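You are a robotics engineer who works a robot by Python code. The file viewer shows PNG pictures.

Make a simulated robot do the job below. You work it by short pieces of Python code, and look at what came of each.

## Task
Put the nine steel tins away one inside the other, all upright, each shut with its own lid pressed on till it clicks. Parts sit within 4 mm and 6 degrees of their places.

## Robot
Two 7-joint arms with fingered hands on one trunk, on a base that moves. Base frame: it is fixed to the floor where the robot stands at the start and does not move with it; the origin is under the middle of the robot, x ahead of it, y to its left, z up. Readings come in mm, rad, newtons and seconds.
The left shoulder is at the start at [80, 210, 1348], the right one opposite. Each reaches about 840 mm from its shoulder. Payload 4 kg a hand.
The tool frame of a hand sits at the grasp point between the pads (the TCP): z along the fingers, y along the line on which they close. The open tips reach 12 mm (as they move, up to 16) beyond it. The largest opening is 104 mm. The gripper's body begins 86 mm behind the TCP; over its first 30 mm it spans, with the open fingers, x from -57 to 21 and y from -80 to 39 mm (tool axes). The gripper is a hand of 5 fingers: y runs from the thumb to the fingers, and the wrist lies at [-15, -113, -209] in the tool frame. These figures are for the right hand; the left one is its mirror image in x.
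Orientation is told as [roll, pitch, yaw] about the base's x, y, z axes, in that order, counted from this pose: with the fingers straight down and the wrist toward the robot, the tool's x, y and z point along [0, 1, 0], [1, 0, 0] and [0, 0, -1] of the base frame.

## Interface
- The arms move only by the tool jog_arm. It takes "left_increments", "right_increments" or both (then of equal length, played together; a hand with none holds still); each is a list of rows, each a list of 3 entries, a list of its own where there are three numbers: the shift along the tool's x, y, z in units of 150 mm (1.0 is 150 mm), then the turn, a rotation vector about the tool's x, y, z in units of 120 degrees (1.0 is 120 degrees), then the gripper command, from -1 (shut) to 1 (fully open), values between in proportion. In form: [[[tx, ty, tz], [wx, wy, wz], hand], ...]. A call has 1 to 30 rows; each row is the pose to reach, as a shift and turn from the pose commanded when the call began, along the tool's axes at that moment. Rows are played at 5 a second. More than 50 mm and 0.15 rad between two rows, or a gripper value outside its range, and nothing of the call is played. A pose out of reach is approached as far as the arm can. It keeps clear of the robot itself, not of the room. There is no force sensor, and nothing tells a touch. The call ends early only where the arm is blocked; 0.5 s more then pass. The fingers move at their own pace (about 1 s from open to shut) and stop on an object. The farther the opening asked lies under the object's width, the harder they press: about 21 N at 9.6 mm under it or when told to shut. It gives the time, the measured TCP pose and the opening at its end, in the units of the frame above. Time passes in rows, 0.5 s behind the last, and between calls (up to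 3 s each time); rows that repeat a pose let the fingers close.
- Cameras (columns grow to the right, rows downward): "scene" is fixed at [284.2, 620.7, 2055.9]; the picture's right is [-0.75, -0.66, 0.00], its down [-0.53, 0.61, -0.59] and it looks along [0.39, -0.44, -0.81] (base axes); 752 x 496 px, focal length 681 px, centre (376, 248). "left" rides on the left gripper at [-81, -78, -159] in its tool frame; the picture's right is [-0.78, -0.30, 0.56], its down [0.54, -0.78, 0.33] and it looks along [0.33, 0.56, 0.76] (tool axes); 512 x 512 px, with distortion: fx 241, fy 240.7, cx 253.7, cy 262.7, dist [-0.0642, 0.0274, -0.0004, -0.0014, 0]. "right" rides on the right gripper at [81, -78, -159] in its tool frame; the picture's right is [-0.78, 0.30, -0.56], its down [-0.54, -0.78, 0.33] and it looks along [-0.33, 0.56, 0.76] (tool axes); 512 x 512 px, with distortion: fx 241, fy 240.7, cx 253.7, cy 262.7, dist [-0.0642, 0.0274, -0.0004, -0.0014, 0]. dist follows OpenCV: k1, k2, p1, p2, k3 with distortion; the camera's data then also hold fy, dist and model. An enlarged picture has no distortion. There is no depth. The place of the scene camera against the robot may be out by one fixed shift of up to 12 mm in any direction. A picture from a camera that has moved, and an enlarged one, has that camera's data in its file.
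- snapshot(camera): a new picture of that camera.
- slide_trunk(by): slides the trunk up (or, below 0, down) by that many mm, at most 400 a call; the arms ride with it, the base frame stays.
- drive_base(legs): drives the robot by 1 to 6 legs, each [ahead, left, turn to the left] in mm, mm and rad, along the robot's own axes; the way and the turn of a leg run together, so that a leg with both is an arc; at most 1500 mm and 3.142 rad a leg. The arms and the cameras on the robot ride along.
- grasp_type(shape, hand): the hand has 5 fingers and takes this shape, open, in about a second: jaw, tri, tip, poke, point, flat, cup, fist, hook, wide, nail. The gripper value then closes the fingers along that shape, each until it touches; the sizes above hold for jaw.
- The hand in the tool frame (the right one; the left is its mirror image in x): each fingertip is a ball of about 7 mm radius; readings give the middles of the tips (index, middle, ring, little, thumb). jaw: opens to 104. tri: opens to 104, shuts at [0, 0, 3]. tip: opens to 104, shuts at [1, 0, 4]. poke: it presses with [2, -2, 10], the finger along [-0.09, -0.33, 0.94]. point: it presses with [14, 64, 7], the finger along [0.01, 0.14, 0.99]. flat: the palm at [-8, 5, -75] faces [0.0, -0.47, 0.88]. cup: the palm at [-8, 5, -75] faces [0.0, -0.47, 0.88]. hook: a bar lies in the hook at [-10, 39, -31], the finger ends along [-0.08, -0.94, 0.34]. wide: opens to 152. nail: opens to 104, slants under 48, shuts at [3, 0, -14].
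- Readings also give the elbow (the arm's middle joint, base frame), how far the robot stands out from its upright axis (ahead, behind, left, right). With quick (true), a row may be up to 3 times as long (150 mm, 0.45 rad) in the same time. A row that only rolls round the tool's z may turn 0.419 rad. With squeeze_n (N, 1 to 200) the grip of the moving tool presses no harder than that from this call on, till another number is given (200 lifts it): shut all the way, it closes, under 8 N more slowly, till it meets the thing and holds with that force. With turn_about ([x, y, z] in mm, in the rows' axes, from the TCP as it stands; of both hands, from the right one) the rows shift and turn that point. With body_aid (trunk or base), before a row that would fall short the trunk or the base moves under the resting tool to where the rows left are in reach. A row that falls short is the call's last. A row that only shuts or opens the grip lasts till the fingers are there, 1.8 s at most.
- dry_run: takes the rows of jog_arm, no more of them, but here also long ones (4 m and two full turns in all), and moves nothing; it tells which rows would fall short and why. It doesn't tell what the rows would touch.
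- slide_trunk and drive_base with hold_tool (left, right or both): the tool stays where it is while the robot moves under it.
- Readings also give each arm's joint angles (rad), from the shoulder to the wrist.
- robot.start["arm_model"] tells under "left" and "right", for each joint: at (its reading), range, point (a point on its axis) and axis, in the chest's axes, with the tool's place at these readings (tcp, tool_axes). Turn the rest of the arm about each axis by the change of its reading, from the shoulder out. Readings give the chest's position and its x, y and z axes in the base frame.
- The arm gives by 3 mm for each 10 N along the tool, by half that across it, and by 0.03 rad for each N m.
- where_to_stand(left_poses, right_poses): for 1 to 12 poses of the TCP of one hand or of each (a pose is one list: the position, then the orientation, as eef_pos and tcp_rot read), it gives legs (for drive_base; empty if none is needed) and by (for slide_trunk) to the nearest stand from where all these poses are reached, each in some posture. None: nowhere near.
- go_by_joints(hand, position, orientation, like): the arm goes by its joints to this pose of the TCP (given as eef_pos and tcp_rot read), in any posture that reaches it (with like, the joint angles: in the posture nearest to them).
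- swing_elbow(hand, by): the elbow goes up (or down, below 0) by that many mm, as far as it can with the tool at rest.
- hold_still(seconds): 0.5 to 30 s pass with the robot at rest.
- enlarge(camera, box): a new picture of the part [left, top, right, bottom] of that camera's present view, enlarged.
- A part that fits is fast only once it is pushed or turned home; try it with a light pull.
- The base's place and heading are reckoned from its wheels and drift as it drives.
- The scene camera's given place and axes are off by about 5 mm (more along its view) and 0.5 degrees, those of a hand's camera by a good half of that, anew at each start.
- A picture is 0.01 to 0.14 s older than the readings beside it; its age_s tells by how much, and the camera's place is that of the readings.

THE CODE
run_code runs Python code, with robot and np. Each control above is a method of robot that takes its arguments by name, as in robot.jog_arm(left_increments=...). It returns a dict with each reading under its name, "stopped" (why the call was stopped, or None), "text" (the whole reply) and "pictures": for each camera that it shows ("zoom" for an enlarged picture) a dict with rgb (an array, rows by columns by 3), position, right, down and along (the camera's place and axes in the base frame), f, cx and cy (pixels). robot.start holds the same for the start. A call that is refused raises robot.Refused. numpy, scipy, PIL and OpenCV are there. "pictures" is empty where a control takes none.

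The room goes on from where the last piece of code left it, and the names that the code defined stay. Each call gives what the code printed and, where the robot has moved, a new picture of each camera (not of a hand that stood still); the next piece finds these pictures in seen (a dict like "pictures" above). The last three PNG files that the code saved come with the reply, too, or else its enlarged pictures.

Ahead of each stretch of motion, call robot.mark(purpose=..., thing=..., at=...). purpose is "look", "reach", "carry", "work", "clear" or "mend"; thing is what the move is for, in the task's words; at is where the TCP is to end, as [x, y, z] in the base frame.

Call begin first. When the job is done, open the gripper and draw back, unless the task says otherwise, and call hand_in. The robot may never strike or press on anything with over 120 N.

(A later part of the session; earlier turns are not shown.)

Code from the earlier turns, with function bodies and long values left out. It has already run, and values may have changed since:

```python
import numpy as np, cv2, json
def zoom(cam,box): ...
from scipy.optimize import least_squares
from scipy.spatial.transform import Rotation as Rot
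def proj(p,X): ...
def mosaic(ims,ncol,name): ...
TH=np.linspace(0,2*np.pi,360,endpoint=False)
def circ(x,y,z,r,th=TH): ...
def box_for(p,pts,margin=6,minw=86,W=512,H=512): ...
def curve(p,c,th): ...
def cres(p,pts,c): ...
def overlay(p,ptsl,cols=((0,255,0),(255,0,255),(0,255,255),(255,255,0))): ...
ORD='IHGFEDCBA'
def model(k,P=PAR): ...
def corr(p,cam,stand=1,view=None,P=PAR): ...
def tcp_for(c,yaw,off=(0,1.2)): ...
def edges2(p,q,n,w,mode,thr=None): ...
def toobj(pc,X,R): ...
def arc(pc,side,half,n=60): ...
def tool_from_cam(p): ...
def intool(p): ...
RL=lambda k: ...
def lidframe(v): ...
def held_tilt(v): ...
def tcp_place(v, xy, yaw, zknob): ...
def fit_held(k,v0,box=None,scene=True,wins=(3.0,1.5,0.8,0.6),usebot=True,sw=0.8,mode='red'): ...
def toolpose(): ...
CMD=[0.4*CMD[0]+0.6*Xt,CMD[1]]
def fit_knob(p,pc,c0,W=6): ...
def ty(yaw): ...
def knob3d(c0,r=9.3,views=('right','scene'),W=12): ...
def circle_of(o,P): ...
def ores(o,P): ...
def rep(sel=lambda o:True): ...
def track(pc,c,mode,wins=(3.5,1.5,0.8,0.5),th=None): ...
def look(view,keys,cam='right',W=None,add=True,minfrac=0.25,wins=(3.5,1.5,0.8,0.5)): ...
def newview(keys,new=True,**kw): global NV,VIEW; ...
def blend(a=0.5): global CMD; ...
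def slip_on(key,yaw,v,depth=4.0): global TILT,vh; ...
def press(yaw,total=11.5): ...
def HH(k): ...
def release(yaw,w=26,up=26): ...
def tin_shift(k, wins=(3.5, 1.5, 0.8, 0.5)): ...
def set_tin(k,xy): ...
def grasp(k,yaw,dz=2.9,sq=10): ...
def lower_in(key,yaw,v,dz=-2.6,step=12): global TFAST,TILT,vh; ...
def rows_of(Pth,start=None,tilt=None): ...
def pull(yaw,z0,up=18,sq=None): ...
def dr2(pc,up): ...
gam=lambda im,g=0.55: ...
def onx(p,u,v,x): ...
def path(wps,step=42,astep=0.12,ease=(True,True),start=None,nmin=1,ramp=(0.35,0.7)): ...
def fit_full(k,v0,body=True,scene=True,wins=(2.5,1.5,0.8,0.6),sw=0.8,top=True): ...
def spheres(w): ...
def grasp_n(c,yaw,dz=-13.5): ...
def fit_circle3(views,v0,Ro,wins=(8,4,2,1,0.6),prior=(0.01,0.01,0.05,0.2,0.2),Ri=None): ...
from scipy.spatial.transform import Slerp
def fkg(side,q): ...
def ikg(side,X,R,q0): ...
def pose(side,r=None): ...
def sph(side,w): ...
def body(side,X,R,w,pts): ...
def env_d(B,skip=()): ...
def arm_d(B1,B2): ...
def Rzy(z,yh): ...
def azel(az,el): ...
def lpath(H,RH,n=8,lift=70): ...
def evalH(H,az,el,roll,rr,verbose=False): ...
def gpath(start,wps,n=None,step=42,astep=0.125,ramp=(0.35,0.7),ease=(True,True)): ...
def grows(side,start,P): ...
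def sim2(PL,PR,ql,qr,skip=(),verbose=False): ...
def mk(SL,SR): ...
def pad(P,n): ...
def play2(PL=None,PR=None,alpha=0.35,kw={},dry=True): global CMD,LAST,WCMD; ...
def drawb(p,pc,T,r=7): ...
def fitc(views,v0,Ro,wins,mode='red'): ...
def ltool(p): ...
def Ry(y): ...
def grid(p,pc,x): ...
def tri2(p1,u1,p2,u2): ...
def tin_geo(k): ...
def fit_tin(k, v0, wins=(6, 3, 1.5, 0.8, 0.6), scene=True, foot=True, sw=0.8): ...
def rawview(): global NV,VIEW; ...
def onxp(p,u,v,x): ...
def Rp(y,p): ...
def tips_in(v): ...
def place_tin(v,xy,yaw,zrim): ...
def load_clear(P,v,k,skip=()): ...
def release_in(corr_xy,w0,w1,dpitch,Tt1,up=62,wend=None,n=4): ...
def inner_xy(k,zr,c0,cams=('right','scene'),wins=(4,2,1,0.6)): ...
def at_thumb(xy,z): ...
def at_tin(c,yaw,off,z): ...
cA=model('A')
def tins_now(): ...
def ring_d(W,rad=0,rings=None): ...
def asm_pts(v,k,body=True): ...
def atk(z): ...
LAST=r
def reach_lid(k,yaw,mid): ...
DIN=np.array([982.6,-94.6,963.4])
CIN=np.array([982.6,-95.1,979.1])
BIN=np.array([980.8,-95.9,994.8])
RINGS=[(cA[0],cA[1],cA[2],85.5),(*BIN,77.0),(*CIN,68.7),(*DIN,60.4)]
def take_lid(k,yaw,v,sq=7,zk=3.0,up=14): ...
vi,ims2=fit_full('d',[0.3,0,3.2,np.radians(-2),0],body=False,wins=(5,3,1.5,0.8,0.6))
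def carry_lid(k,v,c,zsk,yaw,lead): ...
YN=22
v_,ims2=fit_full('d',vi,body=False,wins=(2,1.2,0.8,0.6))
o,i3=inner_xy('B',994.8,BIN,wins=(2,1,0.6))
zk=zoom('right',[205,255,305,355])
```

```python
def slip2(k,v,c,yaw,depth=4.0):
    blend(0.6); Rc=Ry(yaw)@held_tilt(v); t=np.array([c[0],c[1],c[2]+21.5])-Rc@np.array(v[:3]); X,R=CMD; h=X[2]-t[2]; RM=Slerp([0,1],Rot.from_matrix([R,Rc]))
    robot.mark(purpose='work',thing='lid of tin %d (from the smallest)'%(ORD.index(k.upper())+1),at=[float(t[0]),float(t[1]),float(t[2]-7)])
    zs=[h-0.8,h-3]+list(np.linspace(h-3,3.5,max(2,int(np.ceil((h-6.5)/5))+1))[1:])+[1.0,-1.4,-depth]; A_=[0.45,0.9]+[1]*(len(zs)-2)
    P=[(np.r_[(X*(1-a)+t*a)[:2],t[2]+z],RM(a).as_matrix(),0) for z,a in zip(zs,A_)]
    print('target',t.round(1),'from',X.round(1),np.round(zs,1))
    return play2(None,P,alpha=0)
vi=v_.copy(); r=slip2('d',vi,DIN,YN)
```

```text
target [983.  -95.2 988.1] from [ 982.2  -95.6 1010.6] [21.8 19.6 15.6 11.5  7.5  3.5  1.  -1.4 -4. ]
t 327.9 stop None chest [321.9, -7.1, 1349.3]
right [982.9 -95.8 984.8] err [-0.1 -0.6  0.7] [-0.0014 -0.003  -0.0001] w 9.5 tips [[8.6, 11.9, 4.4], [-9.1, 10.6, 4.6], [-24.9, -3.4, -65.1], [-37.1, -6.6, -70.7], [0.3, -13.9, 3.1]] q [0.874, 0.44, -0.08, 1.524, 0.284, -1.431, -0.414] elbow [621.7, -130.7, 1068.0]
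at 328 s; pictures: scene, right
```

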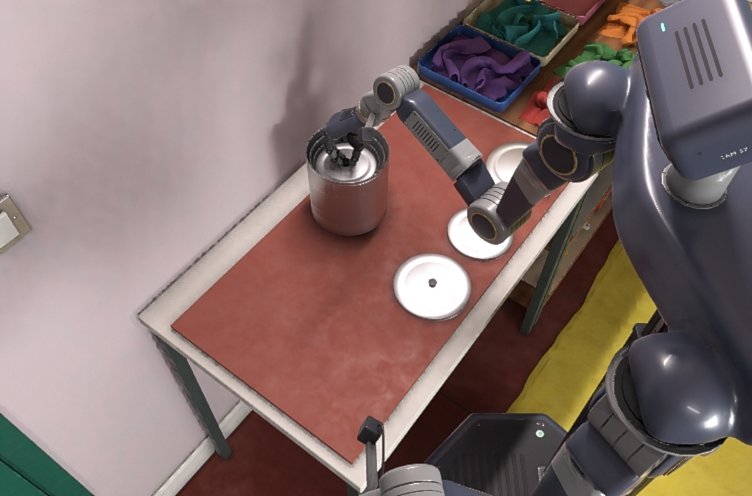

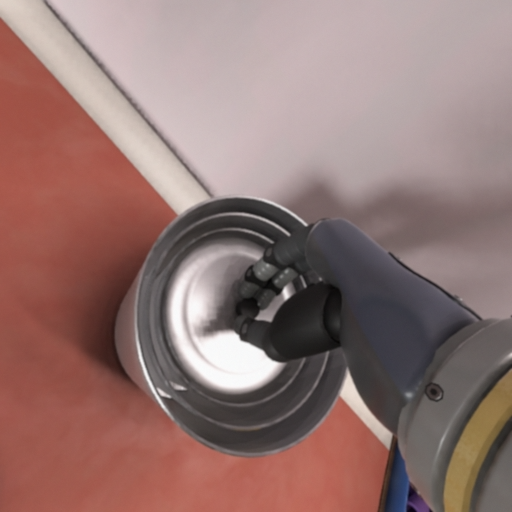

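```python
def fit_lid_in(k,v0,wins=(2,1.2,0.8,0.6),scene=True):
    return fit_full(k,v0,body=False,wins=wins,scene=scene)
newview(['A']); v_,ims2=fit_lid_in('d',vi)
zk=zoom('right',[205,255,305,355]); mosaic([(255*(i/255.)**0.7).astype(np.uint8) for i in ims2+[zk['rgb']]],3,'m1.png')
```

```text
r87 A 71 shift [-1.9  0.6] OK
r87A:0.20mm
r87 [ 1.7548 -0.4139  0.0769 -0.001  -0.0004  0.0005] tool [983.9 -94.5 984.2] read [982.9, -95.8, 984.8] cmd [983.  -95.2 984.1] knob z 850.83
  inliers ['0/0', '34/36', '31/38']
  inliers ['4/7', '42/47', '1/1']
knob top in tool [ 0.35 -0.11  4.52] tilt deg [-5.21  0.11] scene shift [-0.4 -1.   0.4] | world skirt [983.8 -94.  958.2] foot  axis deg [-1.2 -1. ]
at 328 s; pictures: m1.png
```

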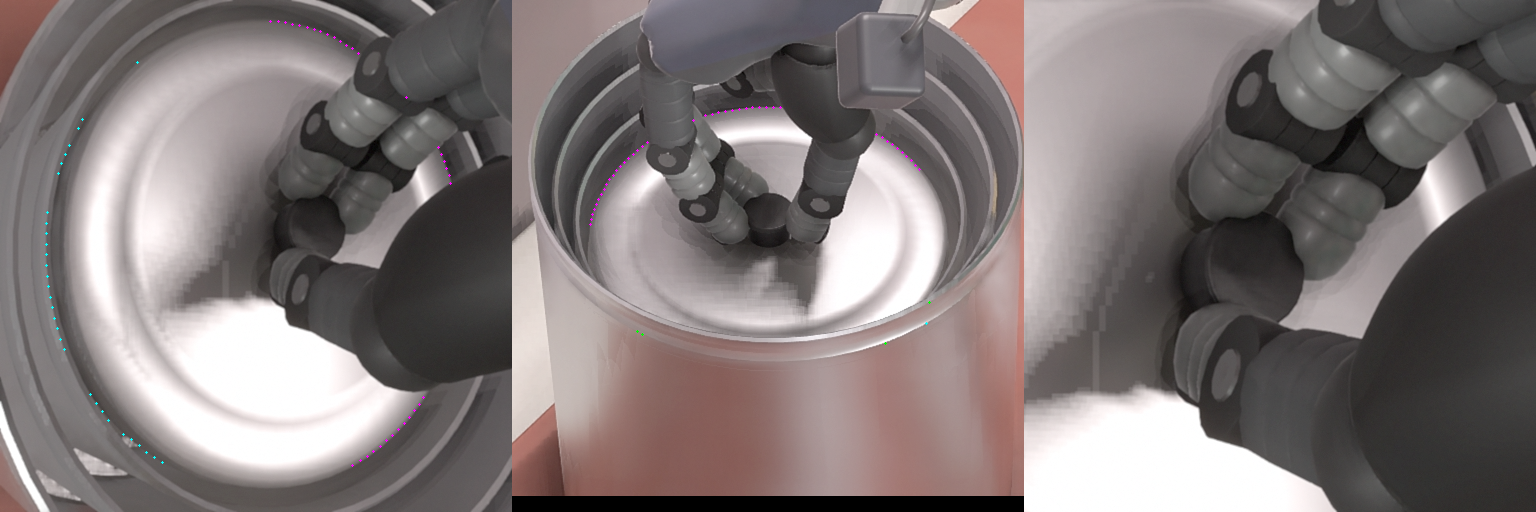

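```python
zA=zoom('right',[150,232,312,396]); sA=zoom('scene',[300,112,396,200])
def press2(total):
    X,R=CMD; n=int(np.ceil(total/2.2))
    return play2(None,[(X-[0,0,total*(i+1)/n],R,0) for i in range(n)],alpha=0,dry=False)
r=press2(13.5)
zB=zoom('right',[150,232,312,396]); sB=zoom('scene',[300,112,396,200])
mosaic([zA['rgb'],zB['rgb'],sA['rgb'][:,120:632],sB['rgb'][:,120:632]],2,'m2.png')
```

```text
t 329.5 stop None chest [318.6, -6.2, 1349.6]
right [985.2 -94.7 979.2] err [2.2 0.5 8.6] [ 0.004  -0.0138  0.0008] w 10.1 tips [[8.7, 9.5, 2.5], [-8.6, 9.9, 3.2], [-24.9, -3.4, -65.1], [-37.1, -6.6, -70.7], [0.4, -15.7, 3.3]] q [0.874, 0.433, -0.077, 1.51, 0.293, -1.398, -0.424] elbow [620.1, -130.5, 1068.2]
at 329 s; pictures: scene, right, m2.png
```

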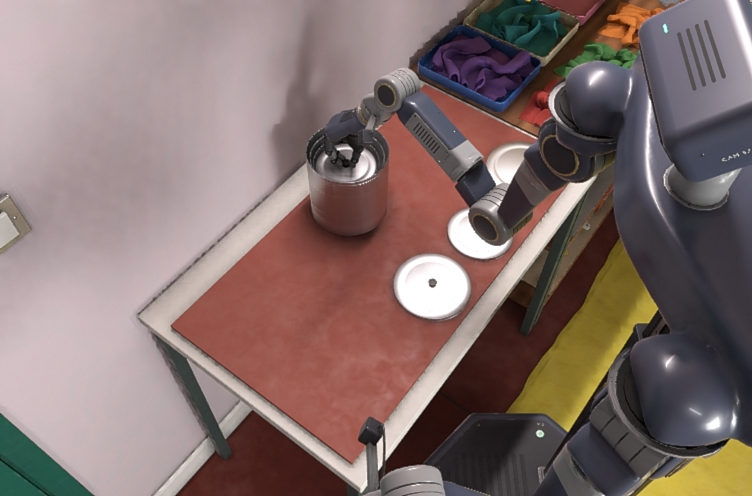

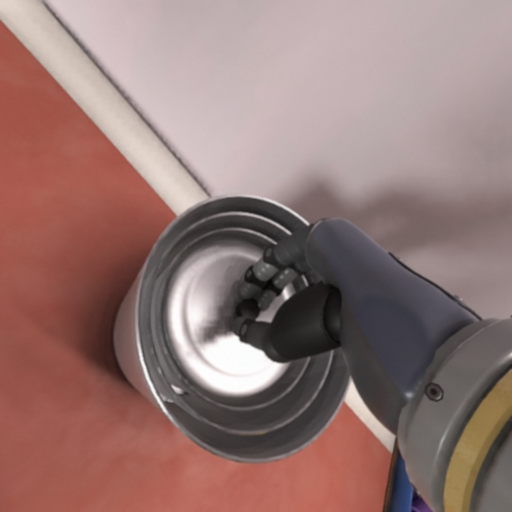

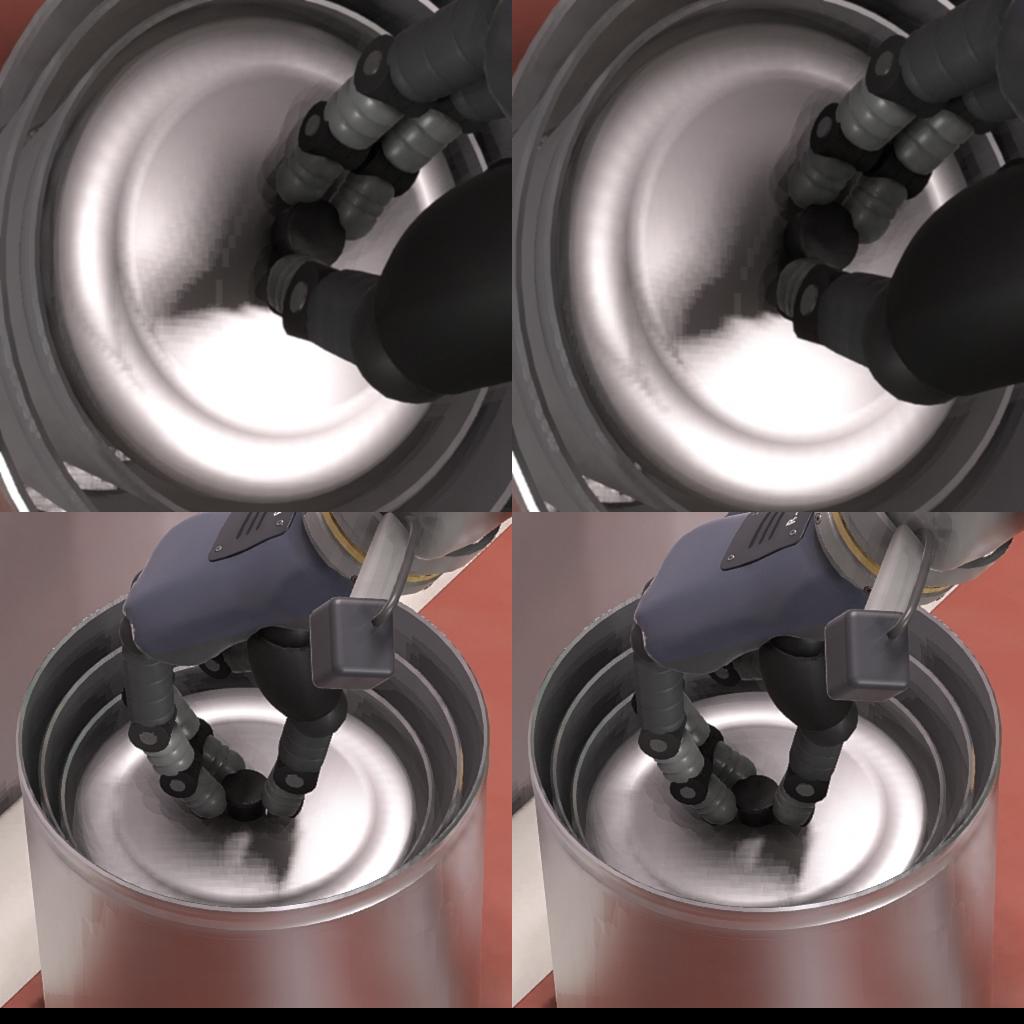

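```python
newview(['A']); v_,ims2=fit_lid_in('d',vi+np.array([0,-1,-1,0.015,0]))
mosaic([(255*(i/255.)**0.7).astype(np.uint8) for i in ims2],2,'m1.png')
```

```text
r88 A 68 shift [0.8 0.4] OK
r88A:0.18mm
r88 [-0.5831 -0.3867  0.393   0.001   0.0008 -0.0005] tool [984.6 -94.4 980.2] read [985.2, -94.7, 979.2] cmd [983.  -95.2 970.6] knob z 850.83
  inliers ['0/0', '31/38', '20/35']
  inliers ['1/4', '44/51', '3/3']
knob top in tool [0.24 0.41 4.35] tilt deg [-2.85 -2.63] scene shift [ 0.4 -1.   1. ] | world skirt [985.  -94.8 954.4] foot  axis deg [-0.7  2. ]
at 329 s; pictures: m1.png
```

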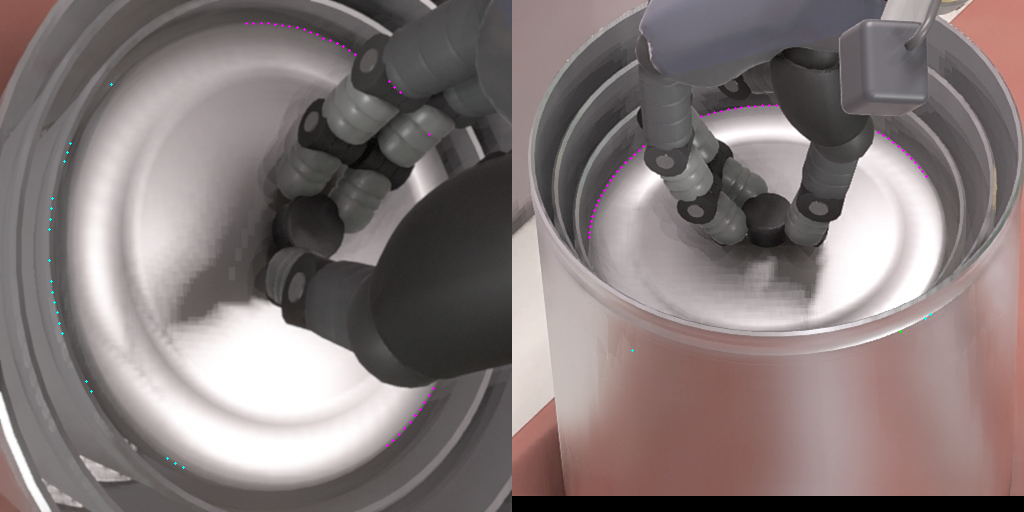

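```python
def pull2(zn,over=3.3):
    X,R=CMD
    return play2(None,[(np.array([X[0],X[1],z]),R,0) for z in (zn-4.5,zn-1,zn+1.3,zn+over)],alpha=0,dry=False)
def shift_of(a,b,box):
    l,t,r_,b_=box; A_=cv2.cvtColor(a['rgb'],cv2.COLOR_RGB2GRAY).astype(np.float32); B_=cv2.cvtColor(b['rgb'],cv2.COLOR_RGB2GRAY).astype(np.float32)
    m=cv2.matchTemplate(B_[t-12:b_+12,l-12:r_+12],A_[t:b_,l:r_],cv2.TM_CCOEFF_NORMED); m=cv2.resize(m,None,fx=8,fy=8,interpolation=cv2.INTER_CUBIC); j,i=np.unravel_index(m.argmax(),m.shape)
    return np.round([(i-3.5)/8-12,(j-3.5)/8-12],1),round(float(m.max()),2)
def lid_z(k,c,z0,th=None,p=None):
    # height of the lid's far top edge in the scene camera, its axis taken as on c
    p=p or zoom('scene',[300,104,396,192]); pc=corr(p,'scene'); a0=np.arctan2(pc['position'][1]-c[1],pc['position'][0]-c[0])+np.pi; th=a0+np.radians(np.linspace(-88,88,120))
    v=np.array([c[0],c[1],z0-12.4]); s=pc['f']/np.linalg.norm(pc['position']-v); c=np.array(c[:2]); vd=(v-pc['position'])[:2]; vd/=np.linalg.norm(vd); side=np.array([-vd[1],vd[0]]); x=np.zeros(2)
    cc=lambda x:(*(c+side*x[0]),z0-12.4+x[1],RL(k))
    for wm in (2.5,1.2,0.7):
        pts=edges2(pc,*curve(pc,cc(x),th),max(2.5,wm*s),'any'); x=least_squares(lambda x:cres(pc,pts,cc(x))/s,x,loss='cauchy',f_scale=0.15).x
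    e=cres(pc,pts,cc(x))/s; print('lid',k,'knob top z',round(z0+x[1],1),'sideways',round(x[0],1),'inliers',(np.abs(e)<0.35).sum())
    return z0+x[1],overlay(pc,[pts[np.abs(e)<0.35]])[:,120:632]
_,i0=lid_z('d',DIN,980.5,p=sA); _,i1=lid_z('d',DIN,977.7,p=sB)
r=pull2(980.0)
_,i2=lid_z('d',DIN,978.5); mosaic([i0,i1,i2],3,'m1.png')
```

```text
lid d knob top z 979.6 sideways 1.1 inliers 42
lid d knob top z 977.4 sideways 0.3 inliers 52
t 330.5 stop None chest [321.6, -7.6, 1349.5]
right [983.  -95.5 981. ] err [ 0.  -0.3 -2.3] [0.0002 0.0009 0.0017] w 9.4 tips [[8.7, 11.7, 4.3], [-8.1, 11.7, 4.1], [-24.9, -3.4, -65.1], [-37.1, -6.6, -70.7], [0.5, -13.8, 3.5]] q [0.873, 0.44, -0.077, 1.517, 0.288, -1.429, -0.417] elbow [623.7, -130.4, 1068.7]
lid d knob top z 977.0 sideways 0.2 inliers 43
at 331 s; pictures: scene, m1.png
```

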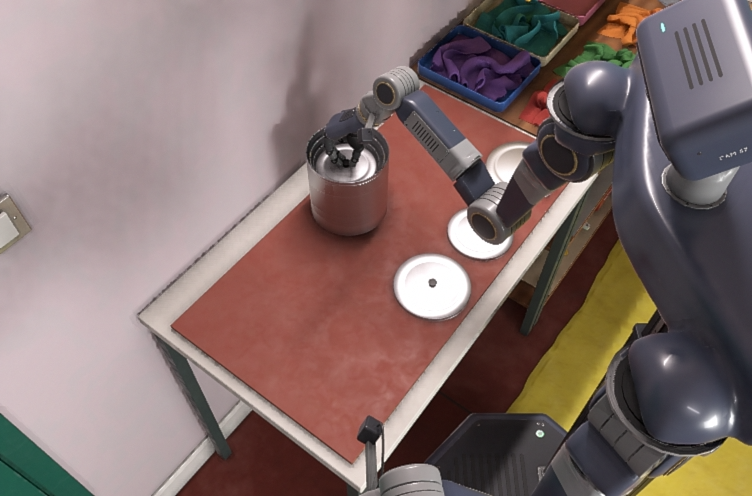

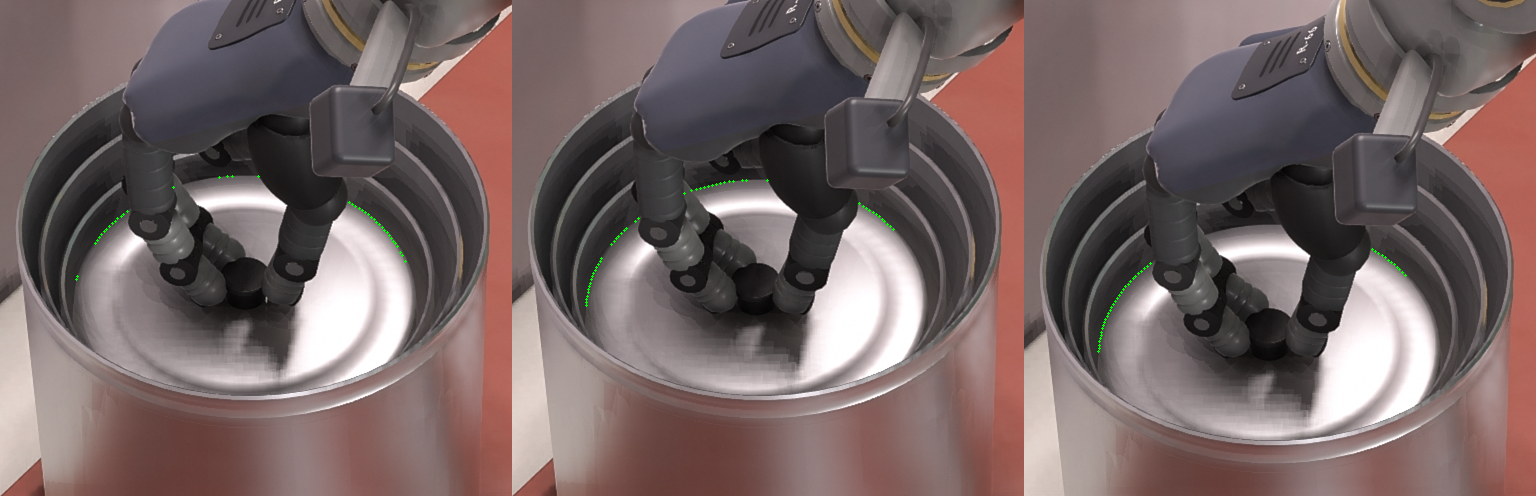

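```python
qq=np.array(LAST['right_joint angles'])
for k in 'cba':
    for yw in (20,5,-15,-35):
        q,e,pts,m=ikg('right',[*model(k)[:2],854],Ry(yw),np.array([np.clip(0.722-np.arctan2(model(k)[1]+113,model(k)[0]-519),-1.8,1.8),-0.4,-0.1,1.9,0,-0.8,0])); print(k,yw,q.round(2),round(e,1),round(m,2),pts[3].round())
def leave_and_reach(k,yaw,mid,zn,what):
    global CMD
    X,R=CMD; X1=np.array([X[0],X[1],zn+1.5]); Rn=Ry(YN); RM0=Slerp([0,1],Rot.from_matrix([R,Rn]))
    c=model(k); g=tcp_for(c,yaw,(0,0.3)); XH=np.array([g[0],g[1],871.]); d=(X-XH)*[1,1,0]; d/=np.linalg.norm(d)
    ztop=max(1040,zn+22)
    P0=[(X1,R,26),(X1+[0,0,5],RM0(0.3).as_matrix(),26),(X1+[0,0,17],RM0(0.7).as_matrix(),26)]
    RM=Slerp([0,1],Rot.from_matrix([Rn,Ry(yaw)]))
    wp=[(np.r_[(X-d*18)[:2],max(ztop-4,X1[2]+24)],RM(0.02).as_matrix(),26),(np.r_[(X-d*125)[:2],ztop-2],RM(0.3).as_matrix(),26)]+[(np.array(m,float),RM(a).as_matrix(),26) for m,a in mid]+[(XH+d*20+[0,0,42],RM(0.97).as_matrix(),26),(XH,Ry(yaw),26)]
    P1=gpath(P0[-1],wp,step=42,ramp=(0.35,0.7))
    out=[]
    for p in P0+P1:
        S=sph('right',p[2]); out.append(ring_d(S[:,:3]@p[1].T+p[0],S[:,3],RINGS[:1])[0])
    print(len(P1),out)
    t=robot.dry_run(right_increments=grows('right',CMD,P0+P1))['text']; print(t[:200])
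    if min(out[3:])<8 or 'every row is in reach' not in t: raise RuntimeError('check')
    robot.mark(purpose='clear',thing=what,at=[float(a) for a in P0[-1][0]])
    play2(None,P0,alpha=0.2,dry=False)
    robot.mark(purpose='reach',thing='lid of tin %d (from the smallest)'%(ORD.index(k.upper())+1),at=[float(XH[0]),float(XH[1]),854.])
    return play2(None,P1,alpha=0.35)
```

```text
c 20 [ 1.27 -0.33  0.39  1.8   0.76 -1.33 -1.39] 0.0 0.59 [ 423.  -46. 1070.]
c 5 [ 1.15 -0.46  0.39  1.86  0.74 -1.06 -1.08] 0.0 0.69 [ 385.  -44. 1087.]
c -15 [ 1.06 -0.58  0.29  1.92  0.47 -0.77 -0.51] 0.0 0.57 [ 349.  -48. 1108.]
c -35 [ 1.32 -0.61  0.02  1.95  0.03 -0.69 -0.02] 0.0 0.54 [ 364.   -7. 1112.]
b 20 [ 0.34 -0.73  0.08  1.99  0.1  -0.61 -0.07] 0.0 0.43 [ 319. -192. 1136.]
b 5 [ 0.65 -0.74 -0.13  1.99 -0.22 -0.61  0.19] 0.0 0.41 [ 302. -131. 1140.]
b -15 [ 0.96 -0.78 -0.37  1.96 -0.67 -0.65  0.63] 0.0 0.37 [ 298.  -67. 1148.]
b -35 [ 0.7  -0.62 -0.46  1.9  -0.91 -1.09  1.31] 0.0 0.53 [ 330. -126. 1113.]
a 20 [ 1.87  0.46  0.21  1.04  0.55 -1.56 -1.7 ] 0.0 0.0 [ 570. -216. 1069.]
a 5 [ 1.87  0.35  0.19  1.18  0.58 -1.43 -1.47] 0.0 0.0 [ 557. -189. 1058.]
a -15 [ 1.87  0.22  0.12  1.33  0.55 -1.22 -1.11] 0.0 0.0 [ 539. -154. 1049.]
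a -35 [ 1.87  0.11  0.03  1.45  0.38 -1.03 -0.67] 0.0 0.0 [ 525. -126. 1046.]
at 331 s; pictures: none, as the robot has not moved
```

```python
YL=-8
r=leave_and_reach('c',YL,[([780,-196,965],0.75)],980.0,'shut tin 6')
```

```text
12 [13.9, 14.6, 20.1, 31.0, 46.5, 18.3, 17.4, 26.2, 44.8, 62.2, 92.6, 126.1, 154.6, 167.5, 172.2]
every row is in reach
right fingertips at the last pose, as now bent (base frame): [[720.0, -225.0, 866.0], [716.0, -243.0, 866.0], [699.0, -256.0, 935.0], [695.0, -268.0, 941.0], [693.0, -230.0, 867.
t 331.6 stop None chest [321.4, -7.6, 1349.6]
right [982.6 -94.3 999.1] err [-0.4  0.9  0.6] [0.0031 0.0035 0.0009] w 23.8 tips [[9.5, 20.4, 4.0], [-9.3, 19.8, 4.2], [-25.1, -5.6, -61.9], [-37.2, -7.7, -67.5], [-0.4, -20.6, 2.9]] q [0.878, 0.431, -0.068, 1.574, 0.304, -1.435, -0.421] elbow [619.8, -131.3, 1069.2]
t 334.4 stop None chest [319.9, -8.3, 1351.2]
right [ 707.2 -232.3  871.4] err [0.7 0.2 0.4] [-0.0003 -0.002  -0.0014] w 25.0 tips [[8.3, 19.2, 3.8], [-9.3, 19.8, 4.2], [-24.8, -7.5, -55.9], [-37.1, -8.1, -61.1], [-0.4, -20.6, 2.9]] q [1.199, -0.534, 0.291, 1.95, 0.597, -0.929, -0.785] elbow [367.7, -34.3, 1101.6]
at 334 s; pictures: scene, right
```

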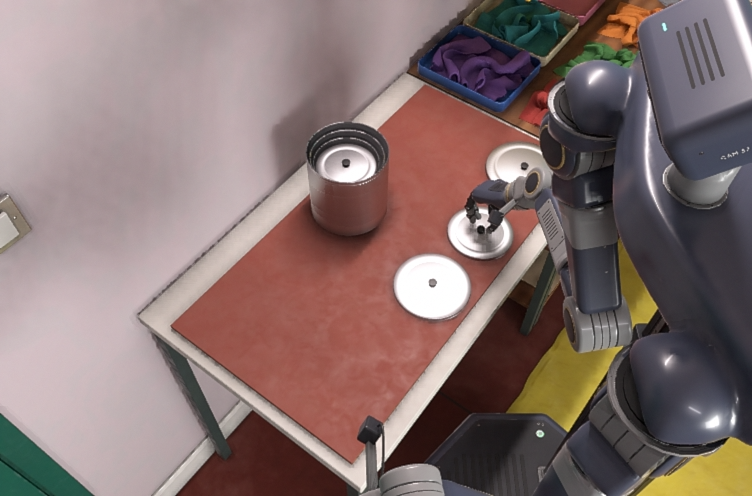

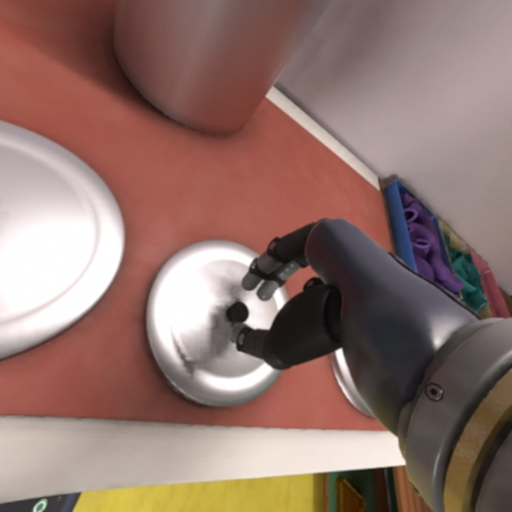

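```python
ims=newview(['c']); Xt,Rt=toolpose(); c=model('c'); print(c.round(1),(Rt.T@(c[:3]-Xt)).round(2))
vi,ims2=fit_full('c',np.r_[Rt.T@(c[:3]-Xt),0,0],body=False,wins=(2,1.2,0.8,0.6))
_,i1=lid_z('d',DIN,977.7); o,i2=inner_xy('C',979.1,CIN,cams=('scene',),wins=(2,1,0.6)); o,i3=inner_xy('B',994.8,BIN,cams=('scene',),wins=(2,1,0.6))
mosaic(ims2+[i1],3,'m1.png')
```

```text
r89 c 97 shift [-0.5 -0.8] OK
r89c:0.12mm
r89 [ 0.2299  0.6564  0.3898  0.0007 -0.0012  0.0005] tool [ 706.5 -232.1  871.5] read [707.2, -232.3, 871.4] cmd [ 706.7 -232.4  871.1] knob z 850.83
[ 706.8 -232.5  850.8    9.3] [-0.49  0.3  20.69]
  inliers ['66/68', '35/40', '29/32']
  inliers ['72/72', '56/59', '26/26']
knob top in tool [-0.52  0.46 21.33] tilt deg [ 0.37 -0.03] scene shift [-1.   0.8  1. ] | world skirt [ 706.8 -232.5  828.7] foot  axis deg [ 0.2 -0.1]
lid d knob top z 977.6 sideways 0.1 inliers 86
scene C [982.4 -94.8] 0.66 | A [979.8 -97. ] 0.71 | offset [2.5 2.2]
scene B [980.5 -95.8] 0.72 | A [979.8 -97. ] 0.72 | offset [0.6 1.1]
at 334 s; pictures: m1.png
```

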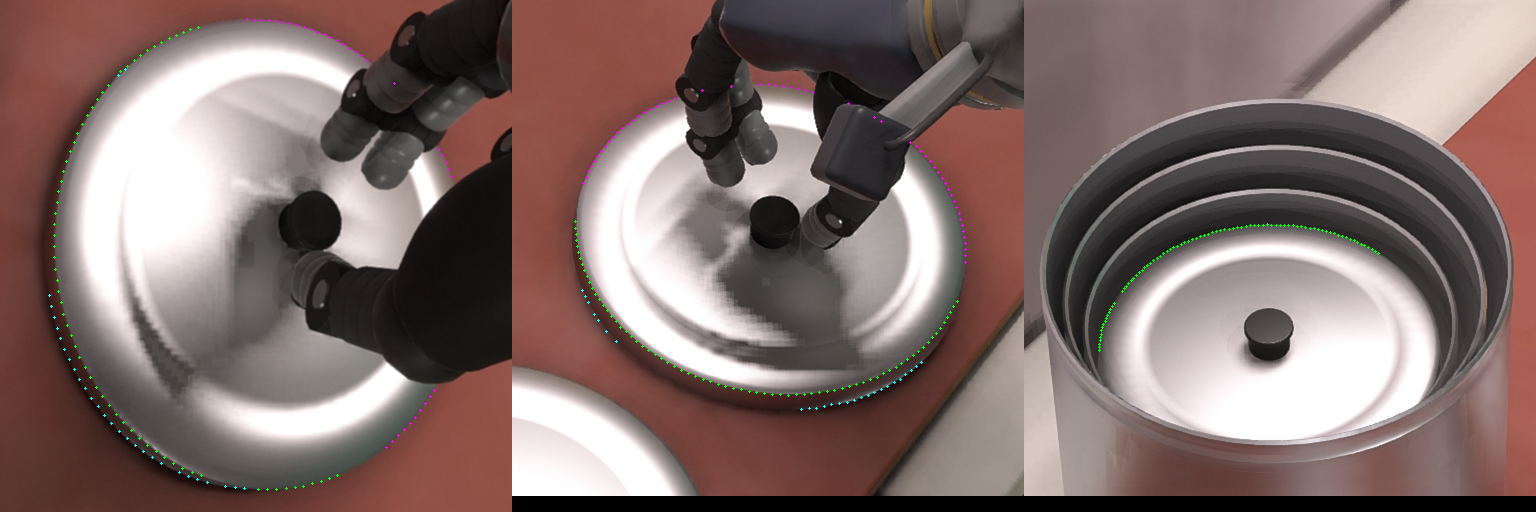

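```python
CIN=np.array([982.7,-94.9,979.1]); RINGS=[(cA[0],cA[1],cA[2],85.5),(*BIN,77.0),(*CIN,68.7)]
r=take_lid('c',YL,[-0.5,0.4,20.9])
```

```text
t 337.4 stop None chest [319.4, -7.9, 1351.2]
right [ 706.5 -233.   853. ] err [-0.2  0.2 -0.2] [ 0.0021  0.0007 -0.0004] w 10.0 tips [[9.2, 11.8, 4.0], [-8.0, 11.4, 3.7], [-25.3, -5.7, -62.5], [-36.3, -7.0, -67.7], [-0.1, -14.5, 2.7]] q [1.187, -0.524, 0.29, 1.885, 0.611, -0.881, -0.812] elbow [366.1, -31.2, 1098.1]
t 339.1 stop None chest [320.0, -8.3, 1350.9]
right [ 706.9 -233.1  865.8] err [ 0.2  0.1 -1.4] [-0.0011 -0.0009 -0.0014] w 9.4 tips [[9.2, 11.8, 4.0], [-8.0, 11.4, 3.7], [-24.8, -5.2, -64.6], [-37.0, -5.1, -70.0], [-0.1, -14.5, 2.7]] q [1.211, -0.529, 0.284, 1.932, 0.6, -0.92, -0.803] elbow [370.5, -30.1, 1098.1]
at 339 s; pictures: scene, right
```

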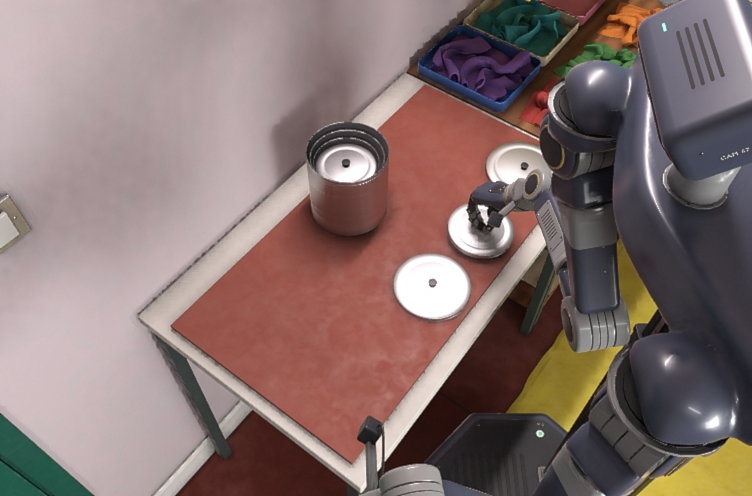

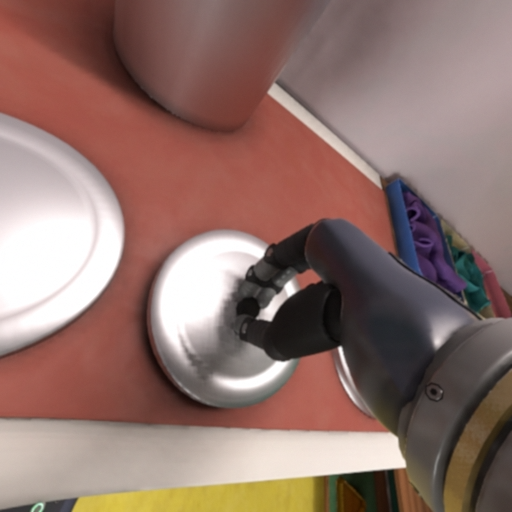

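```python
rawview(); vi,ims2=fit_full('c',[0.3,0,3.2,np.radians(-2),0],body=False,wins=(5,3,1.5,0.8,0.6))
zk=zoom('right',[205,255,305,355]); mosaic(ims2+[zk['rgb']],3,'m1.png')
```

```text
tool [ 706.3 -232.4  867.2] read [706.9, -233.1, 865.8] cmd [ 706.8 -233.2  867. ]
  inliers ['58/70', '33/42', '50/51']
  inliers ['57/72', '37/45', '54/54']
knob top in tool [0.35 0.28 2.58] tilt deg [-1.81  0.19] scene shift [-0.4  0.4  1.4] | world skirt [ 707.4 -232.1  843.1] foot  axis deg [-1.9  0. ]
at 339 s; pictures: m1.png
```

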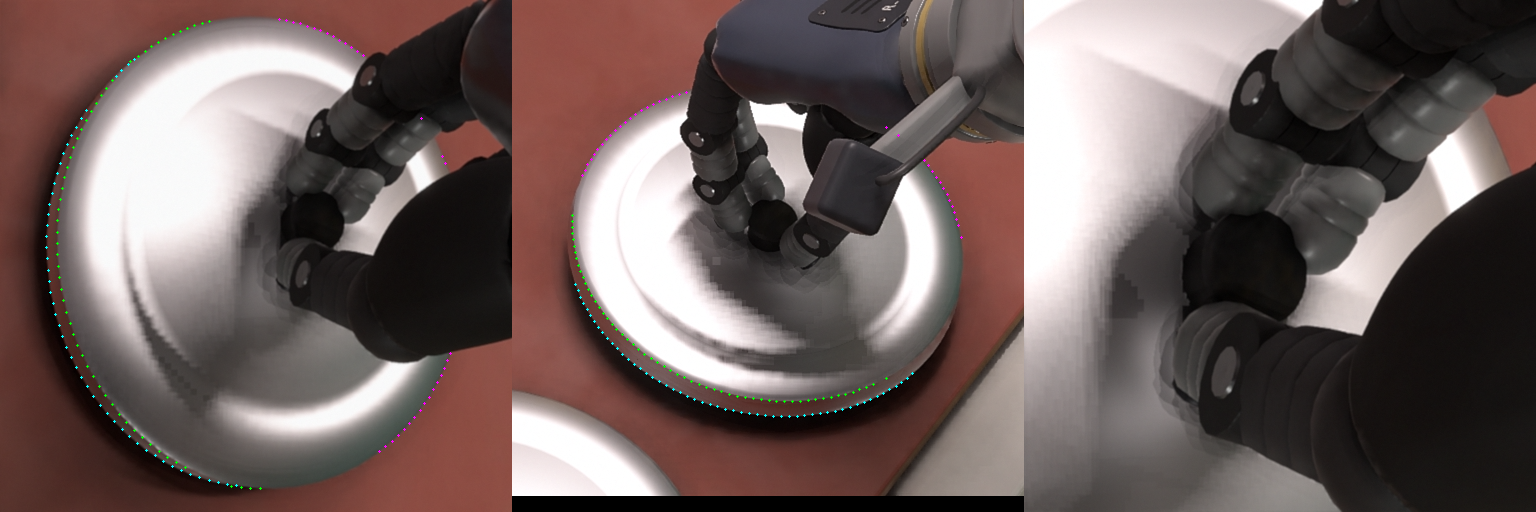

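```python
vp=vi.copy(); vp[3]=np.radians(-3.0); vp[2]=3.0
r=carry_lid('c',vp,(CIN+BIN)/2,BIN[2]+11,YN,12)
```

```text
17 [141.7, 140.8, 137.2, 129.2, 115.4, 96.3, 74.3, 49.4, 23.1, 10.4, 11.1, 11.5, 11.7, 11.9, 9.0, 8.1, 8.8] [873, 887, 909, 939, 966, 990, 1011, 1029, 1041, 1045, 1046, 1047, 1047, 1047, 1044, 1036, 1030]
t 343.5 stop None chest [321.0, -7.4, 1348.5]
right [ 981.4  -96.4 1030.1] err [-0.4 -0.6 -0.2] [ 0.0017 -0.0008  0.001 ] w 9.3 tips [[9.2, 11.8, 4.0], [-8.0, 11.4, 3.7], [-24.8, -5.2, -64.6], [-37.0, -5.1, -70.0], [-0.1, -14.5, 2.7]] q [0.791, 0.499, 0.033, 1.606, 0.246, -1.564, -0.421] elbow [642.3, -121.9, 1079.8]
at 344 s; pictures: scene, right
```

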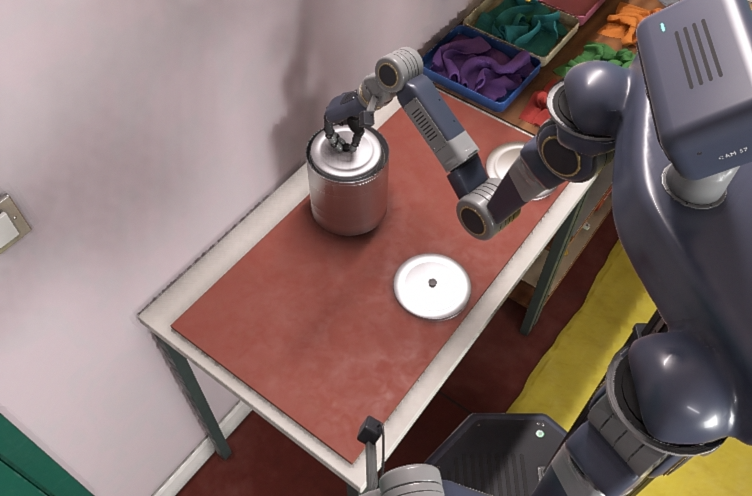

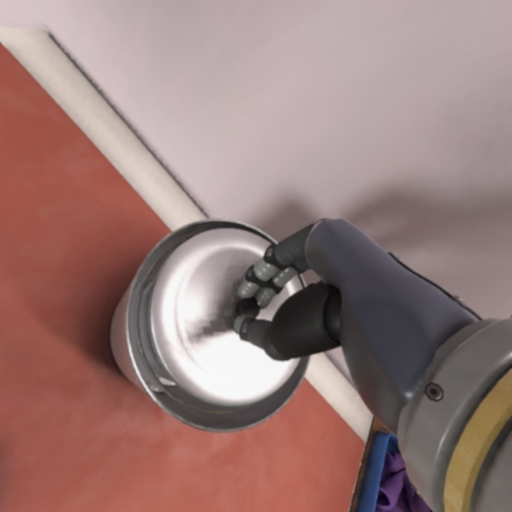

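```python
newview(['A']); v_,ims2=fit_full('c',vp,body=False,wins=(4,2,1.2,0.8,0.6))
zk=zoom('right',[205,255,305,355]); mosaic([(255*(i/255.)**0.7).astype(np.uint8) for i in ims2+[zk['rgb']]],3,'m1.png'); print(CIN,BIN)
```

```text
r91 A 79 shift [ 0.8 -0.3] OK
r91A:0.08mm
r91 [-0.4865  0.1112 -0.3126  0.      0.0014 -0.0001] tool [ 981.5  -95.2 1029.6] read [981.4, -96.4, 1030.1] cmd [ 981.7  -96.  1030.2] knob z 850.83
  inliers ['0/8', '38/40', '30/38']
  inliers ['3/5', '40/59', '9/25']
knob top in tool [-2.01  1.35  4.08] tilt deg [-4.94  0.43] scene shift [-0.5 -0.4  0.6] | world skirt [ 984.   -96.3 1004. ] foot  axis deg [-1.6 -0.9]
[982.7 -94.9 979.1] [980.8 -95.9 994.8]
at 344 s; pictures: m1.png
```

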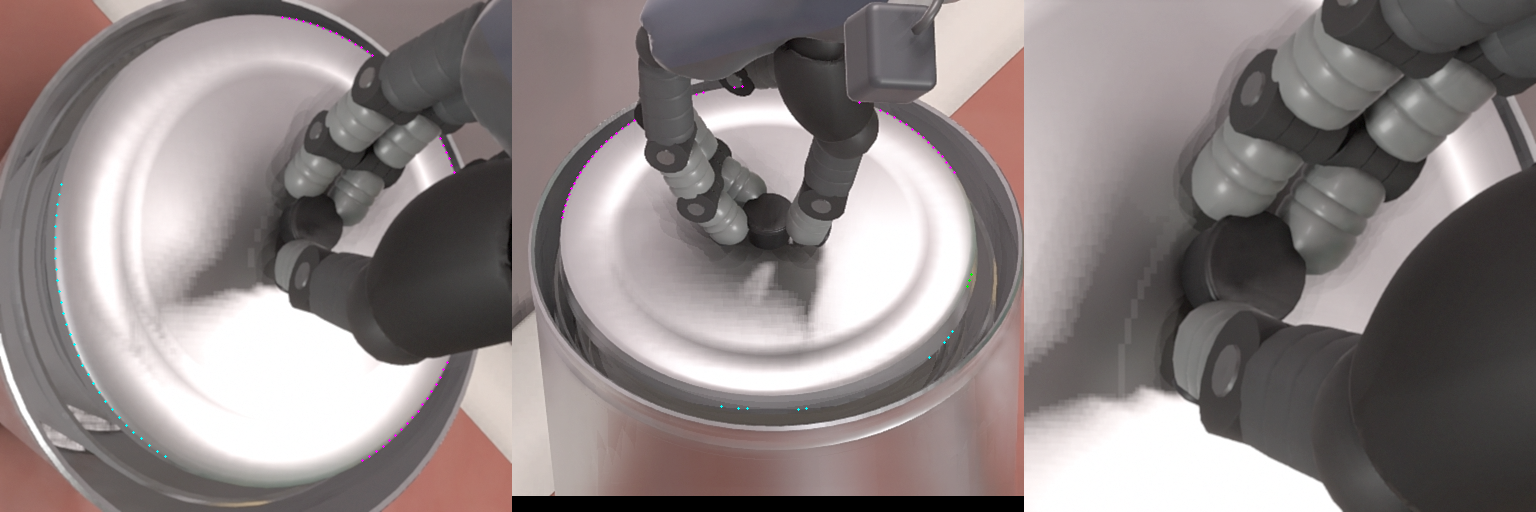

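```python
def fit_lid2(k,v0,wins=(2.0,1.2,0.8,0.6),zk=None,scene=True):
    Rr=RL(k); v0=np.array(v0,float); pic=intool(seen['right']); X0,R0_=lidframe(v0); Xt,Rt=toolpose()
    PP=np.r_[circ(0,0,-12,Rr),circ(0,0,-22,Rr)]@R0_.T+X0
    pt=intool(zoom('right',box_for(pic,PP,6))); pk=intool(zoom('right',[205,255,305,355]))
    views=[(pt,False,[((0,0,-12.4,Rr),'far',88,1),((0,0,-21.5,Rr+.6),'near',60,0.7)]),(pk,False,[((0,0,0,9.3),'far',110,1.5)])]
    if scene: views.append((toobj(corr(zoom('scene',box_for(corr(seen['scene'],'scene'),PP@Rt.T+Xt,4,84,752,496)),'scene'),Xt,Rt),True,[((0,0,-12.4,Rr),'far',88,1),((0,0,-21.5,Rr+.6),'near',65,0.7),((0,0,0,9.3),'far',90,1.5)]))
    v=np.r_[v0[:5],0,0,0]
    def cams(v):
        X,R=lidframe(v); return [toobj(q,X+(v[5:8] if sc_ else 0),R) for q,sc_,F_ in views]
    for wm in wins:
        E=[]
        for pc,(q,sc_,F_) in zip(cams(v),views):
            s=pc['f']/np.linalg.norm(pc['position'])
            E.append([edges2(pc,*curve(pc,c,arc(pc,side,half,int(half*(0.9 if c[3]>20 else 0.3)))),max(2.5,(wm if c[3]>20 or sc_ else min(wm,1.0))*s),'any',thr=3) for c,side,half,wt in F_])
        def f(v):
            out=[]
            for pc,Es,(q,sc_,F_) in zip(cams(v),E,views):
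                s=pc['f']/np.linalg.norm(pc['position'])
                for pts,ft in zip(Es,F_):
                    if len(pts)>3: out.append(ft[3]*cres(pc,pts,ft[0])/s)
            e=np.concatenate(out); c=0.12*wm/0.6
            return np.r_[np.sign(e)*c*np.sqrt(np.log1p((e/c)**2)),v[5:8]*0.24,(v[:3]-v0[:3])*0.6,(v[3:5]-v0[3:5])*1.0]
        v=least_squares(f,v,x_scale=[1,1,1,.02,.02,1,1,1]).x
    X,R=lidframe(v); ims=[]
    for pc,Es,(q,sc_,F_) in zip(cams(v),E,views):
        s=pc['f']/np.linalg.norm(pc['position']); good=[pts[np.abs(cres(pc,pts,ft[0])/s)<0.35] if len(pts)>3 else pts for pts,ft in zip(Es,F_)]
        print('  inliers',[f'{len(a)}/{len(b)}' for a,b in zip(good,Es)])
        pc=dict(pc,rgb=(255*(pc['rgb']/255.)**0.7).astype(np.uint8))
        im=overlay(pc,[np.concatenate(good),proj(pc,circ(0,0,-12.4,Rr,TH[::15]))]); ims.append(im[:,120:632] if im.shape[1]>600 else im)
    ax=Rt@R@[0,0,1]
    print('knob top in tool',v[:3].round(2),'tilt deg',np.degrees(v[3:5]).round(2),'scene shift',v[5:].round(1),'| world skirt',(Xt+Rt@(X+R@[0,0,-21.5])).round(1),'axis deg',np.degrees(ax[:2]).round(1))
    return v[:5],ims
v_,ims2=fit_lid2('c',[0.4,0.25,2.9,np.radians(-3.5),np.radians(-0.3)]); mosaic(ims2,3,'m1.png')
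```

```text
inliers ['43/43', '41/42']
  inliers ['18/21']
  inliers ['52/58', '28/36', '16/22']
knob top in tool [0.49 0.28 3.2 ] tilt deg [-4.93 -0.73] scene shift [-1.2  0.4  1. ] | world skirt [ 982.2  -94.8 1004.9] axis deg [-2.1  0.2]
at 344 s; pictures: m1.png
```

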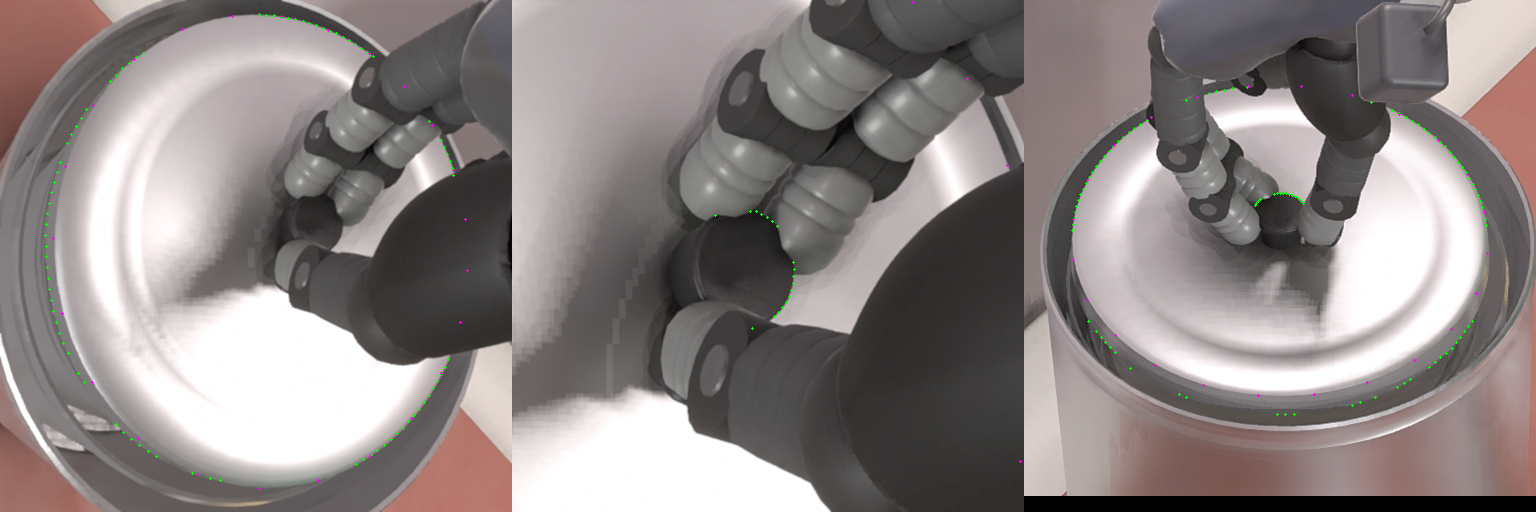

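```python
vi=v_.copy(); blend(0.5); Rc=Ry(YN)@held_tilt(vi); X,R=CMD; RM=Slerp([0,1],Rot.from_matrix([R,Rc]))
def at_sk(xy,z): return np.array([xy[0],xy[1],z+21.5])-Rc@vi[:3]
m_=BIN[:2]+0.35*(CIN-BIN)[:2]; c_=CIN[:2]+[0.05,0.0]
robot.mark(purpose='work',thing='lid of tin 7 (from the smallest)',at=[float(a) for a in at_sk(c_,CIN[2]-7)])
P=[((X+at_sk(m_,1003))/2,RM(0.5).as_matrix(),0),(at_sk(m_,1001),RM(0.92).as_matrix(),0)]+[(at_sk(m_+(c_-m_)*a,z),Rc,0) for a,z in ((0,997),(0,992.5),(0.5,988),(0.95,984.5),(1,982),(1,980),(1,977.7),(1,975.1))]
zA=zoom('right',[140,222,316,408])
r=play2(None,P,alpha=0)
```

```text
t 345.8 stop None chest [321.0, -7.4, 1348.5]
right [ 983.1  -95.  1001.6] err [0.2 0.4 1.8] [ 0.0001 -0.0023  0.0005] w 9.6 tips [[9.2, 11.8, 4.0], [-8.8, 12.3, 4.1], [-25.3, -4.1, -66.8], [-37.0, -5.1, -70.0], [1.4, -14.1, 3.5]] q [0.789, 0.48, 0.035, 1.532, 0.246, -1.51, -0.436] elbow [636.7, -121.1, 1071.2]
at 346 s; pictures: scene, right, 980_zoom.png
```

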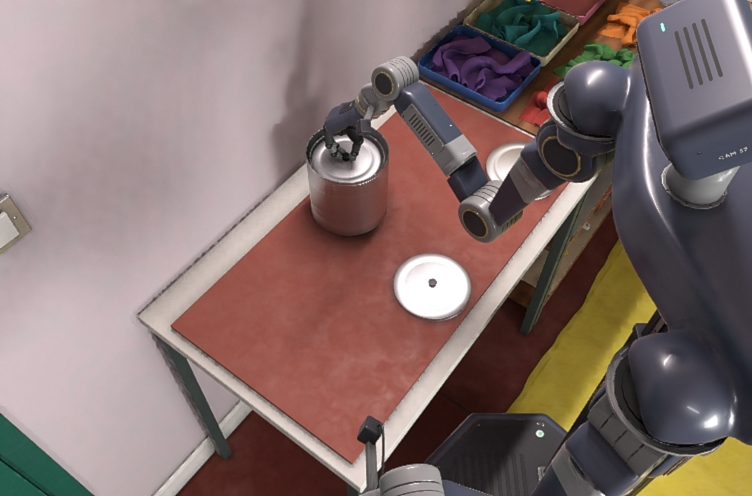

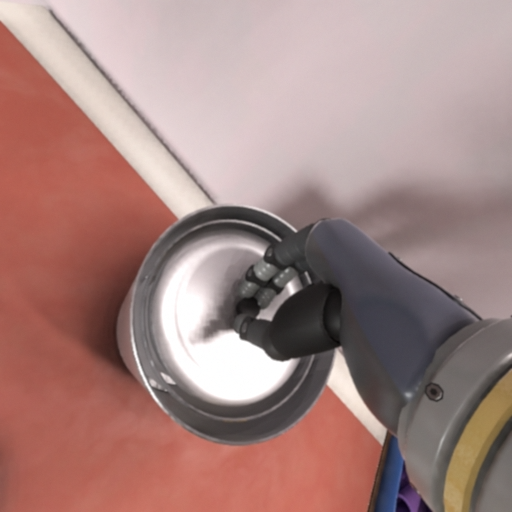

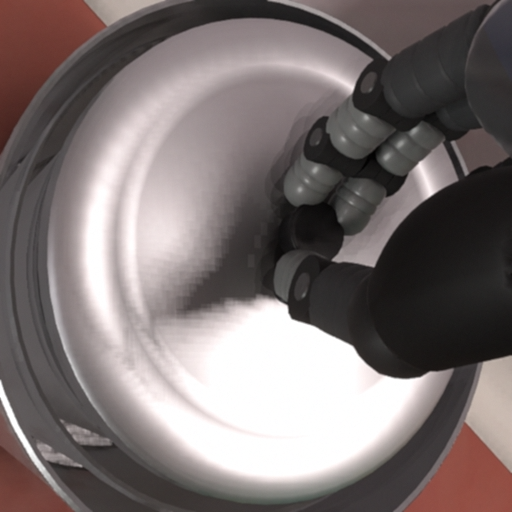

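```python
newview(['A']); v_,ims2=fit_lid2('c',vi); zB=zoom('right',[140,222,316,408]); _,i1=lid_z('c',CIN,996.6)
mosaic(ims2+[zA['rgb'],zB['rgb'],i1],3,'m1.png')
```

```text
r92 A 113 shift [ 1.1 -0.4] OK
r92A:0.07mm
r92 [-0.8587  0.2115 -0.115   0.0008  0.0011 -0.0002] tool [ 982.3  -95.2 1001. ] read [983.1, -95.0, 1001.6] cmd [982.9 -95.4 999.8] knob z 850.81
  inliers ['40/44', '38/43']
  inliers ['21/24']
  inliers ['37/50', '6/13', '17/22']
knob top in tool [0.42 0.51 3.46] tilt deg [-4.77 -0.96] scene shift [-0.4  0.   0.4] | world skirt [982.2 -94.8 976. ] axis deg [0.1 0.2]
lid c knob top z 997.1 sideways -0.5 inliers 56
at 346 s; pictures: m1.png
```

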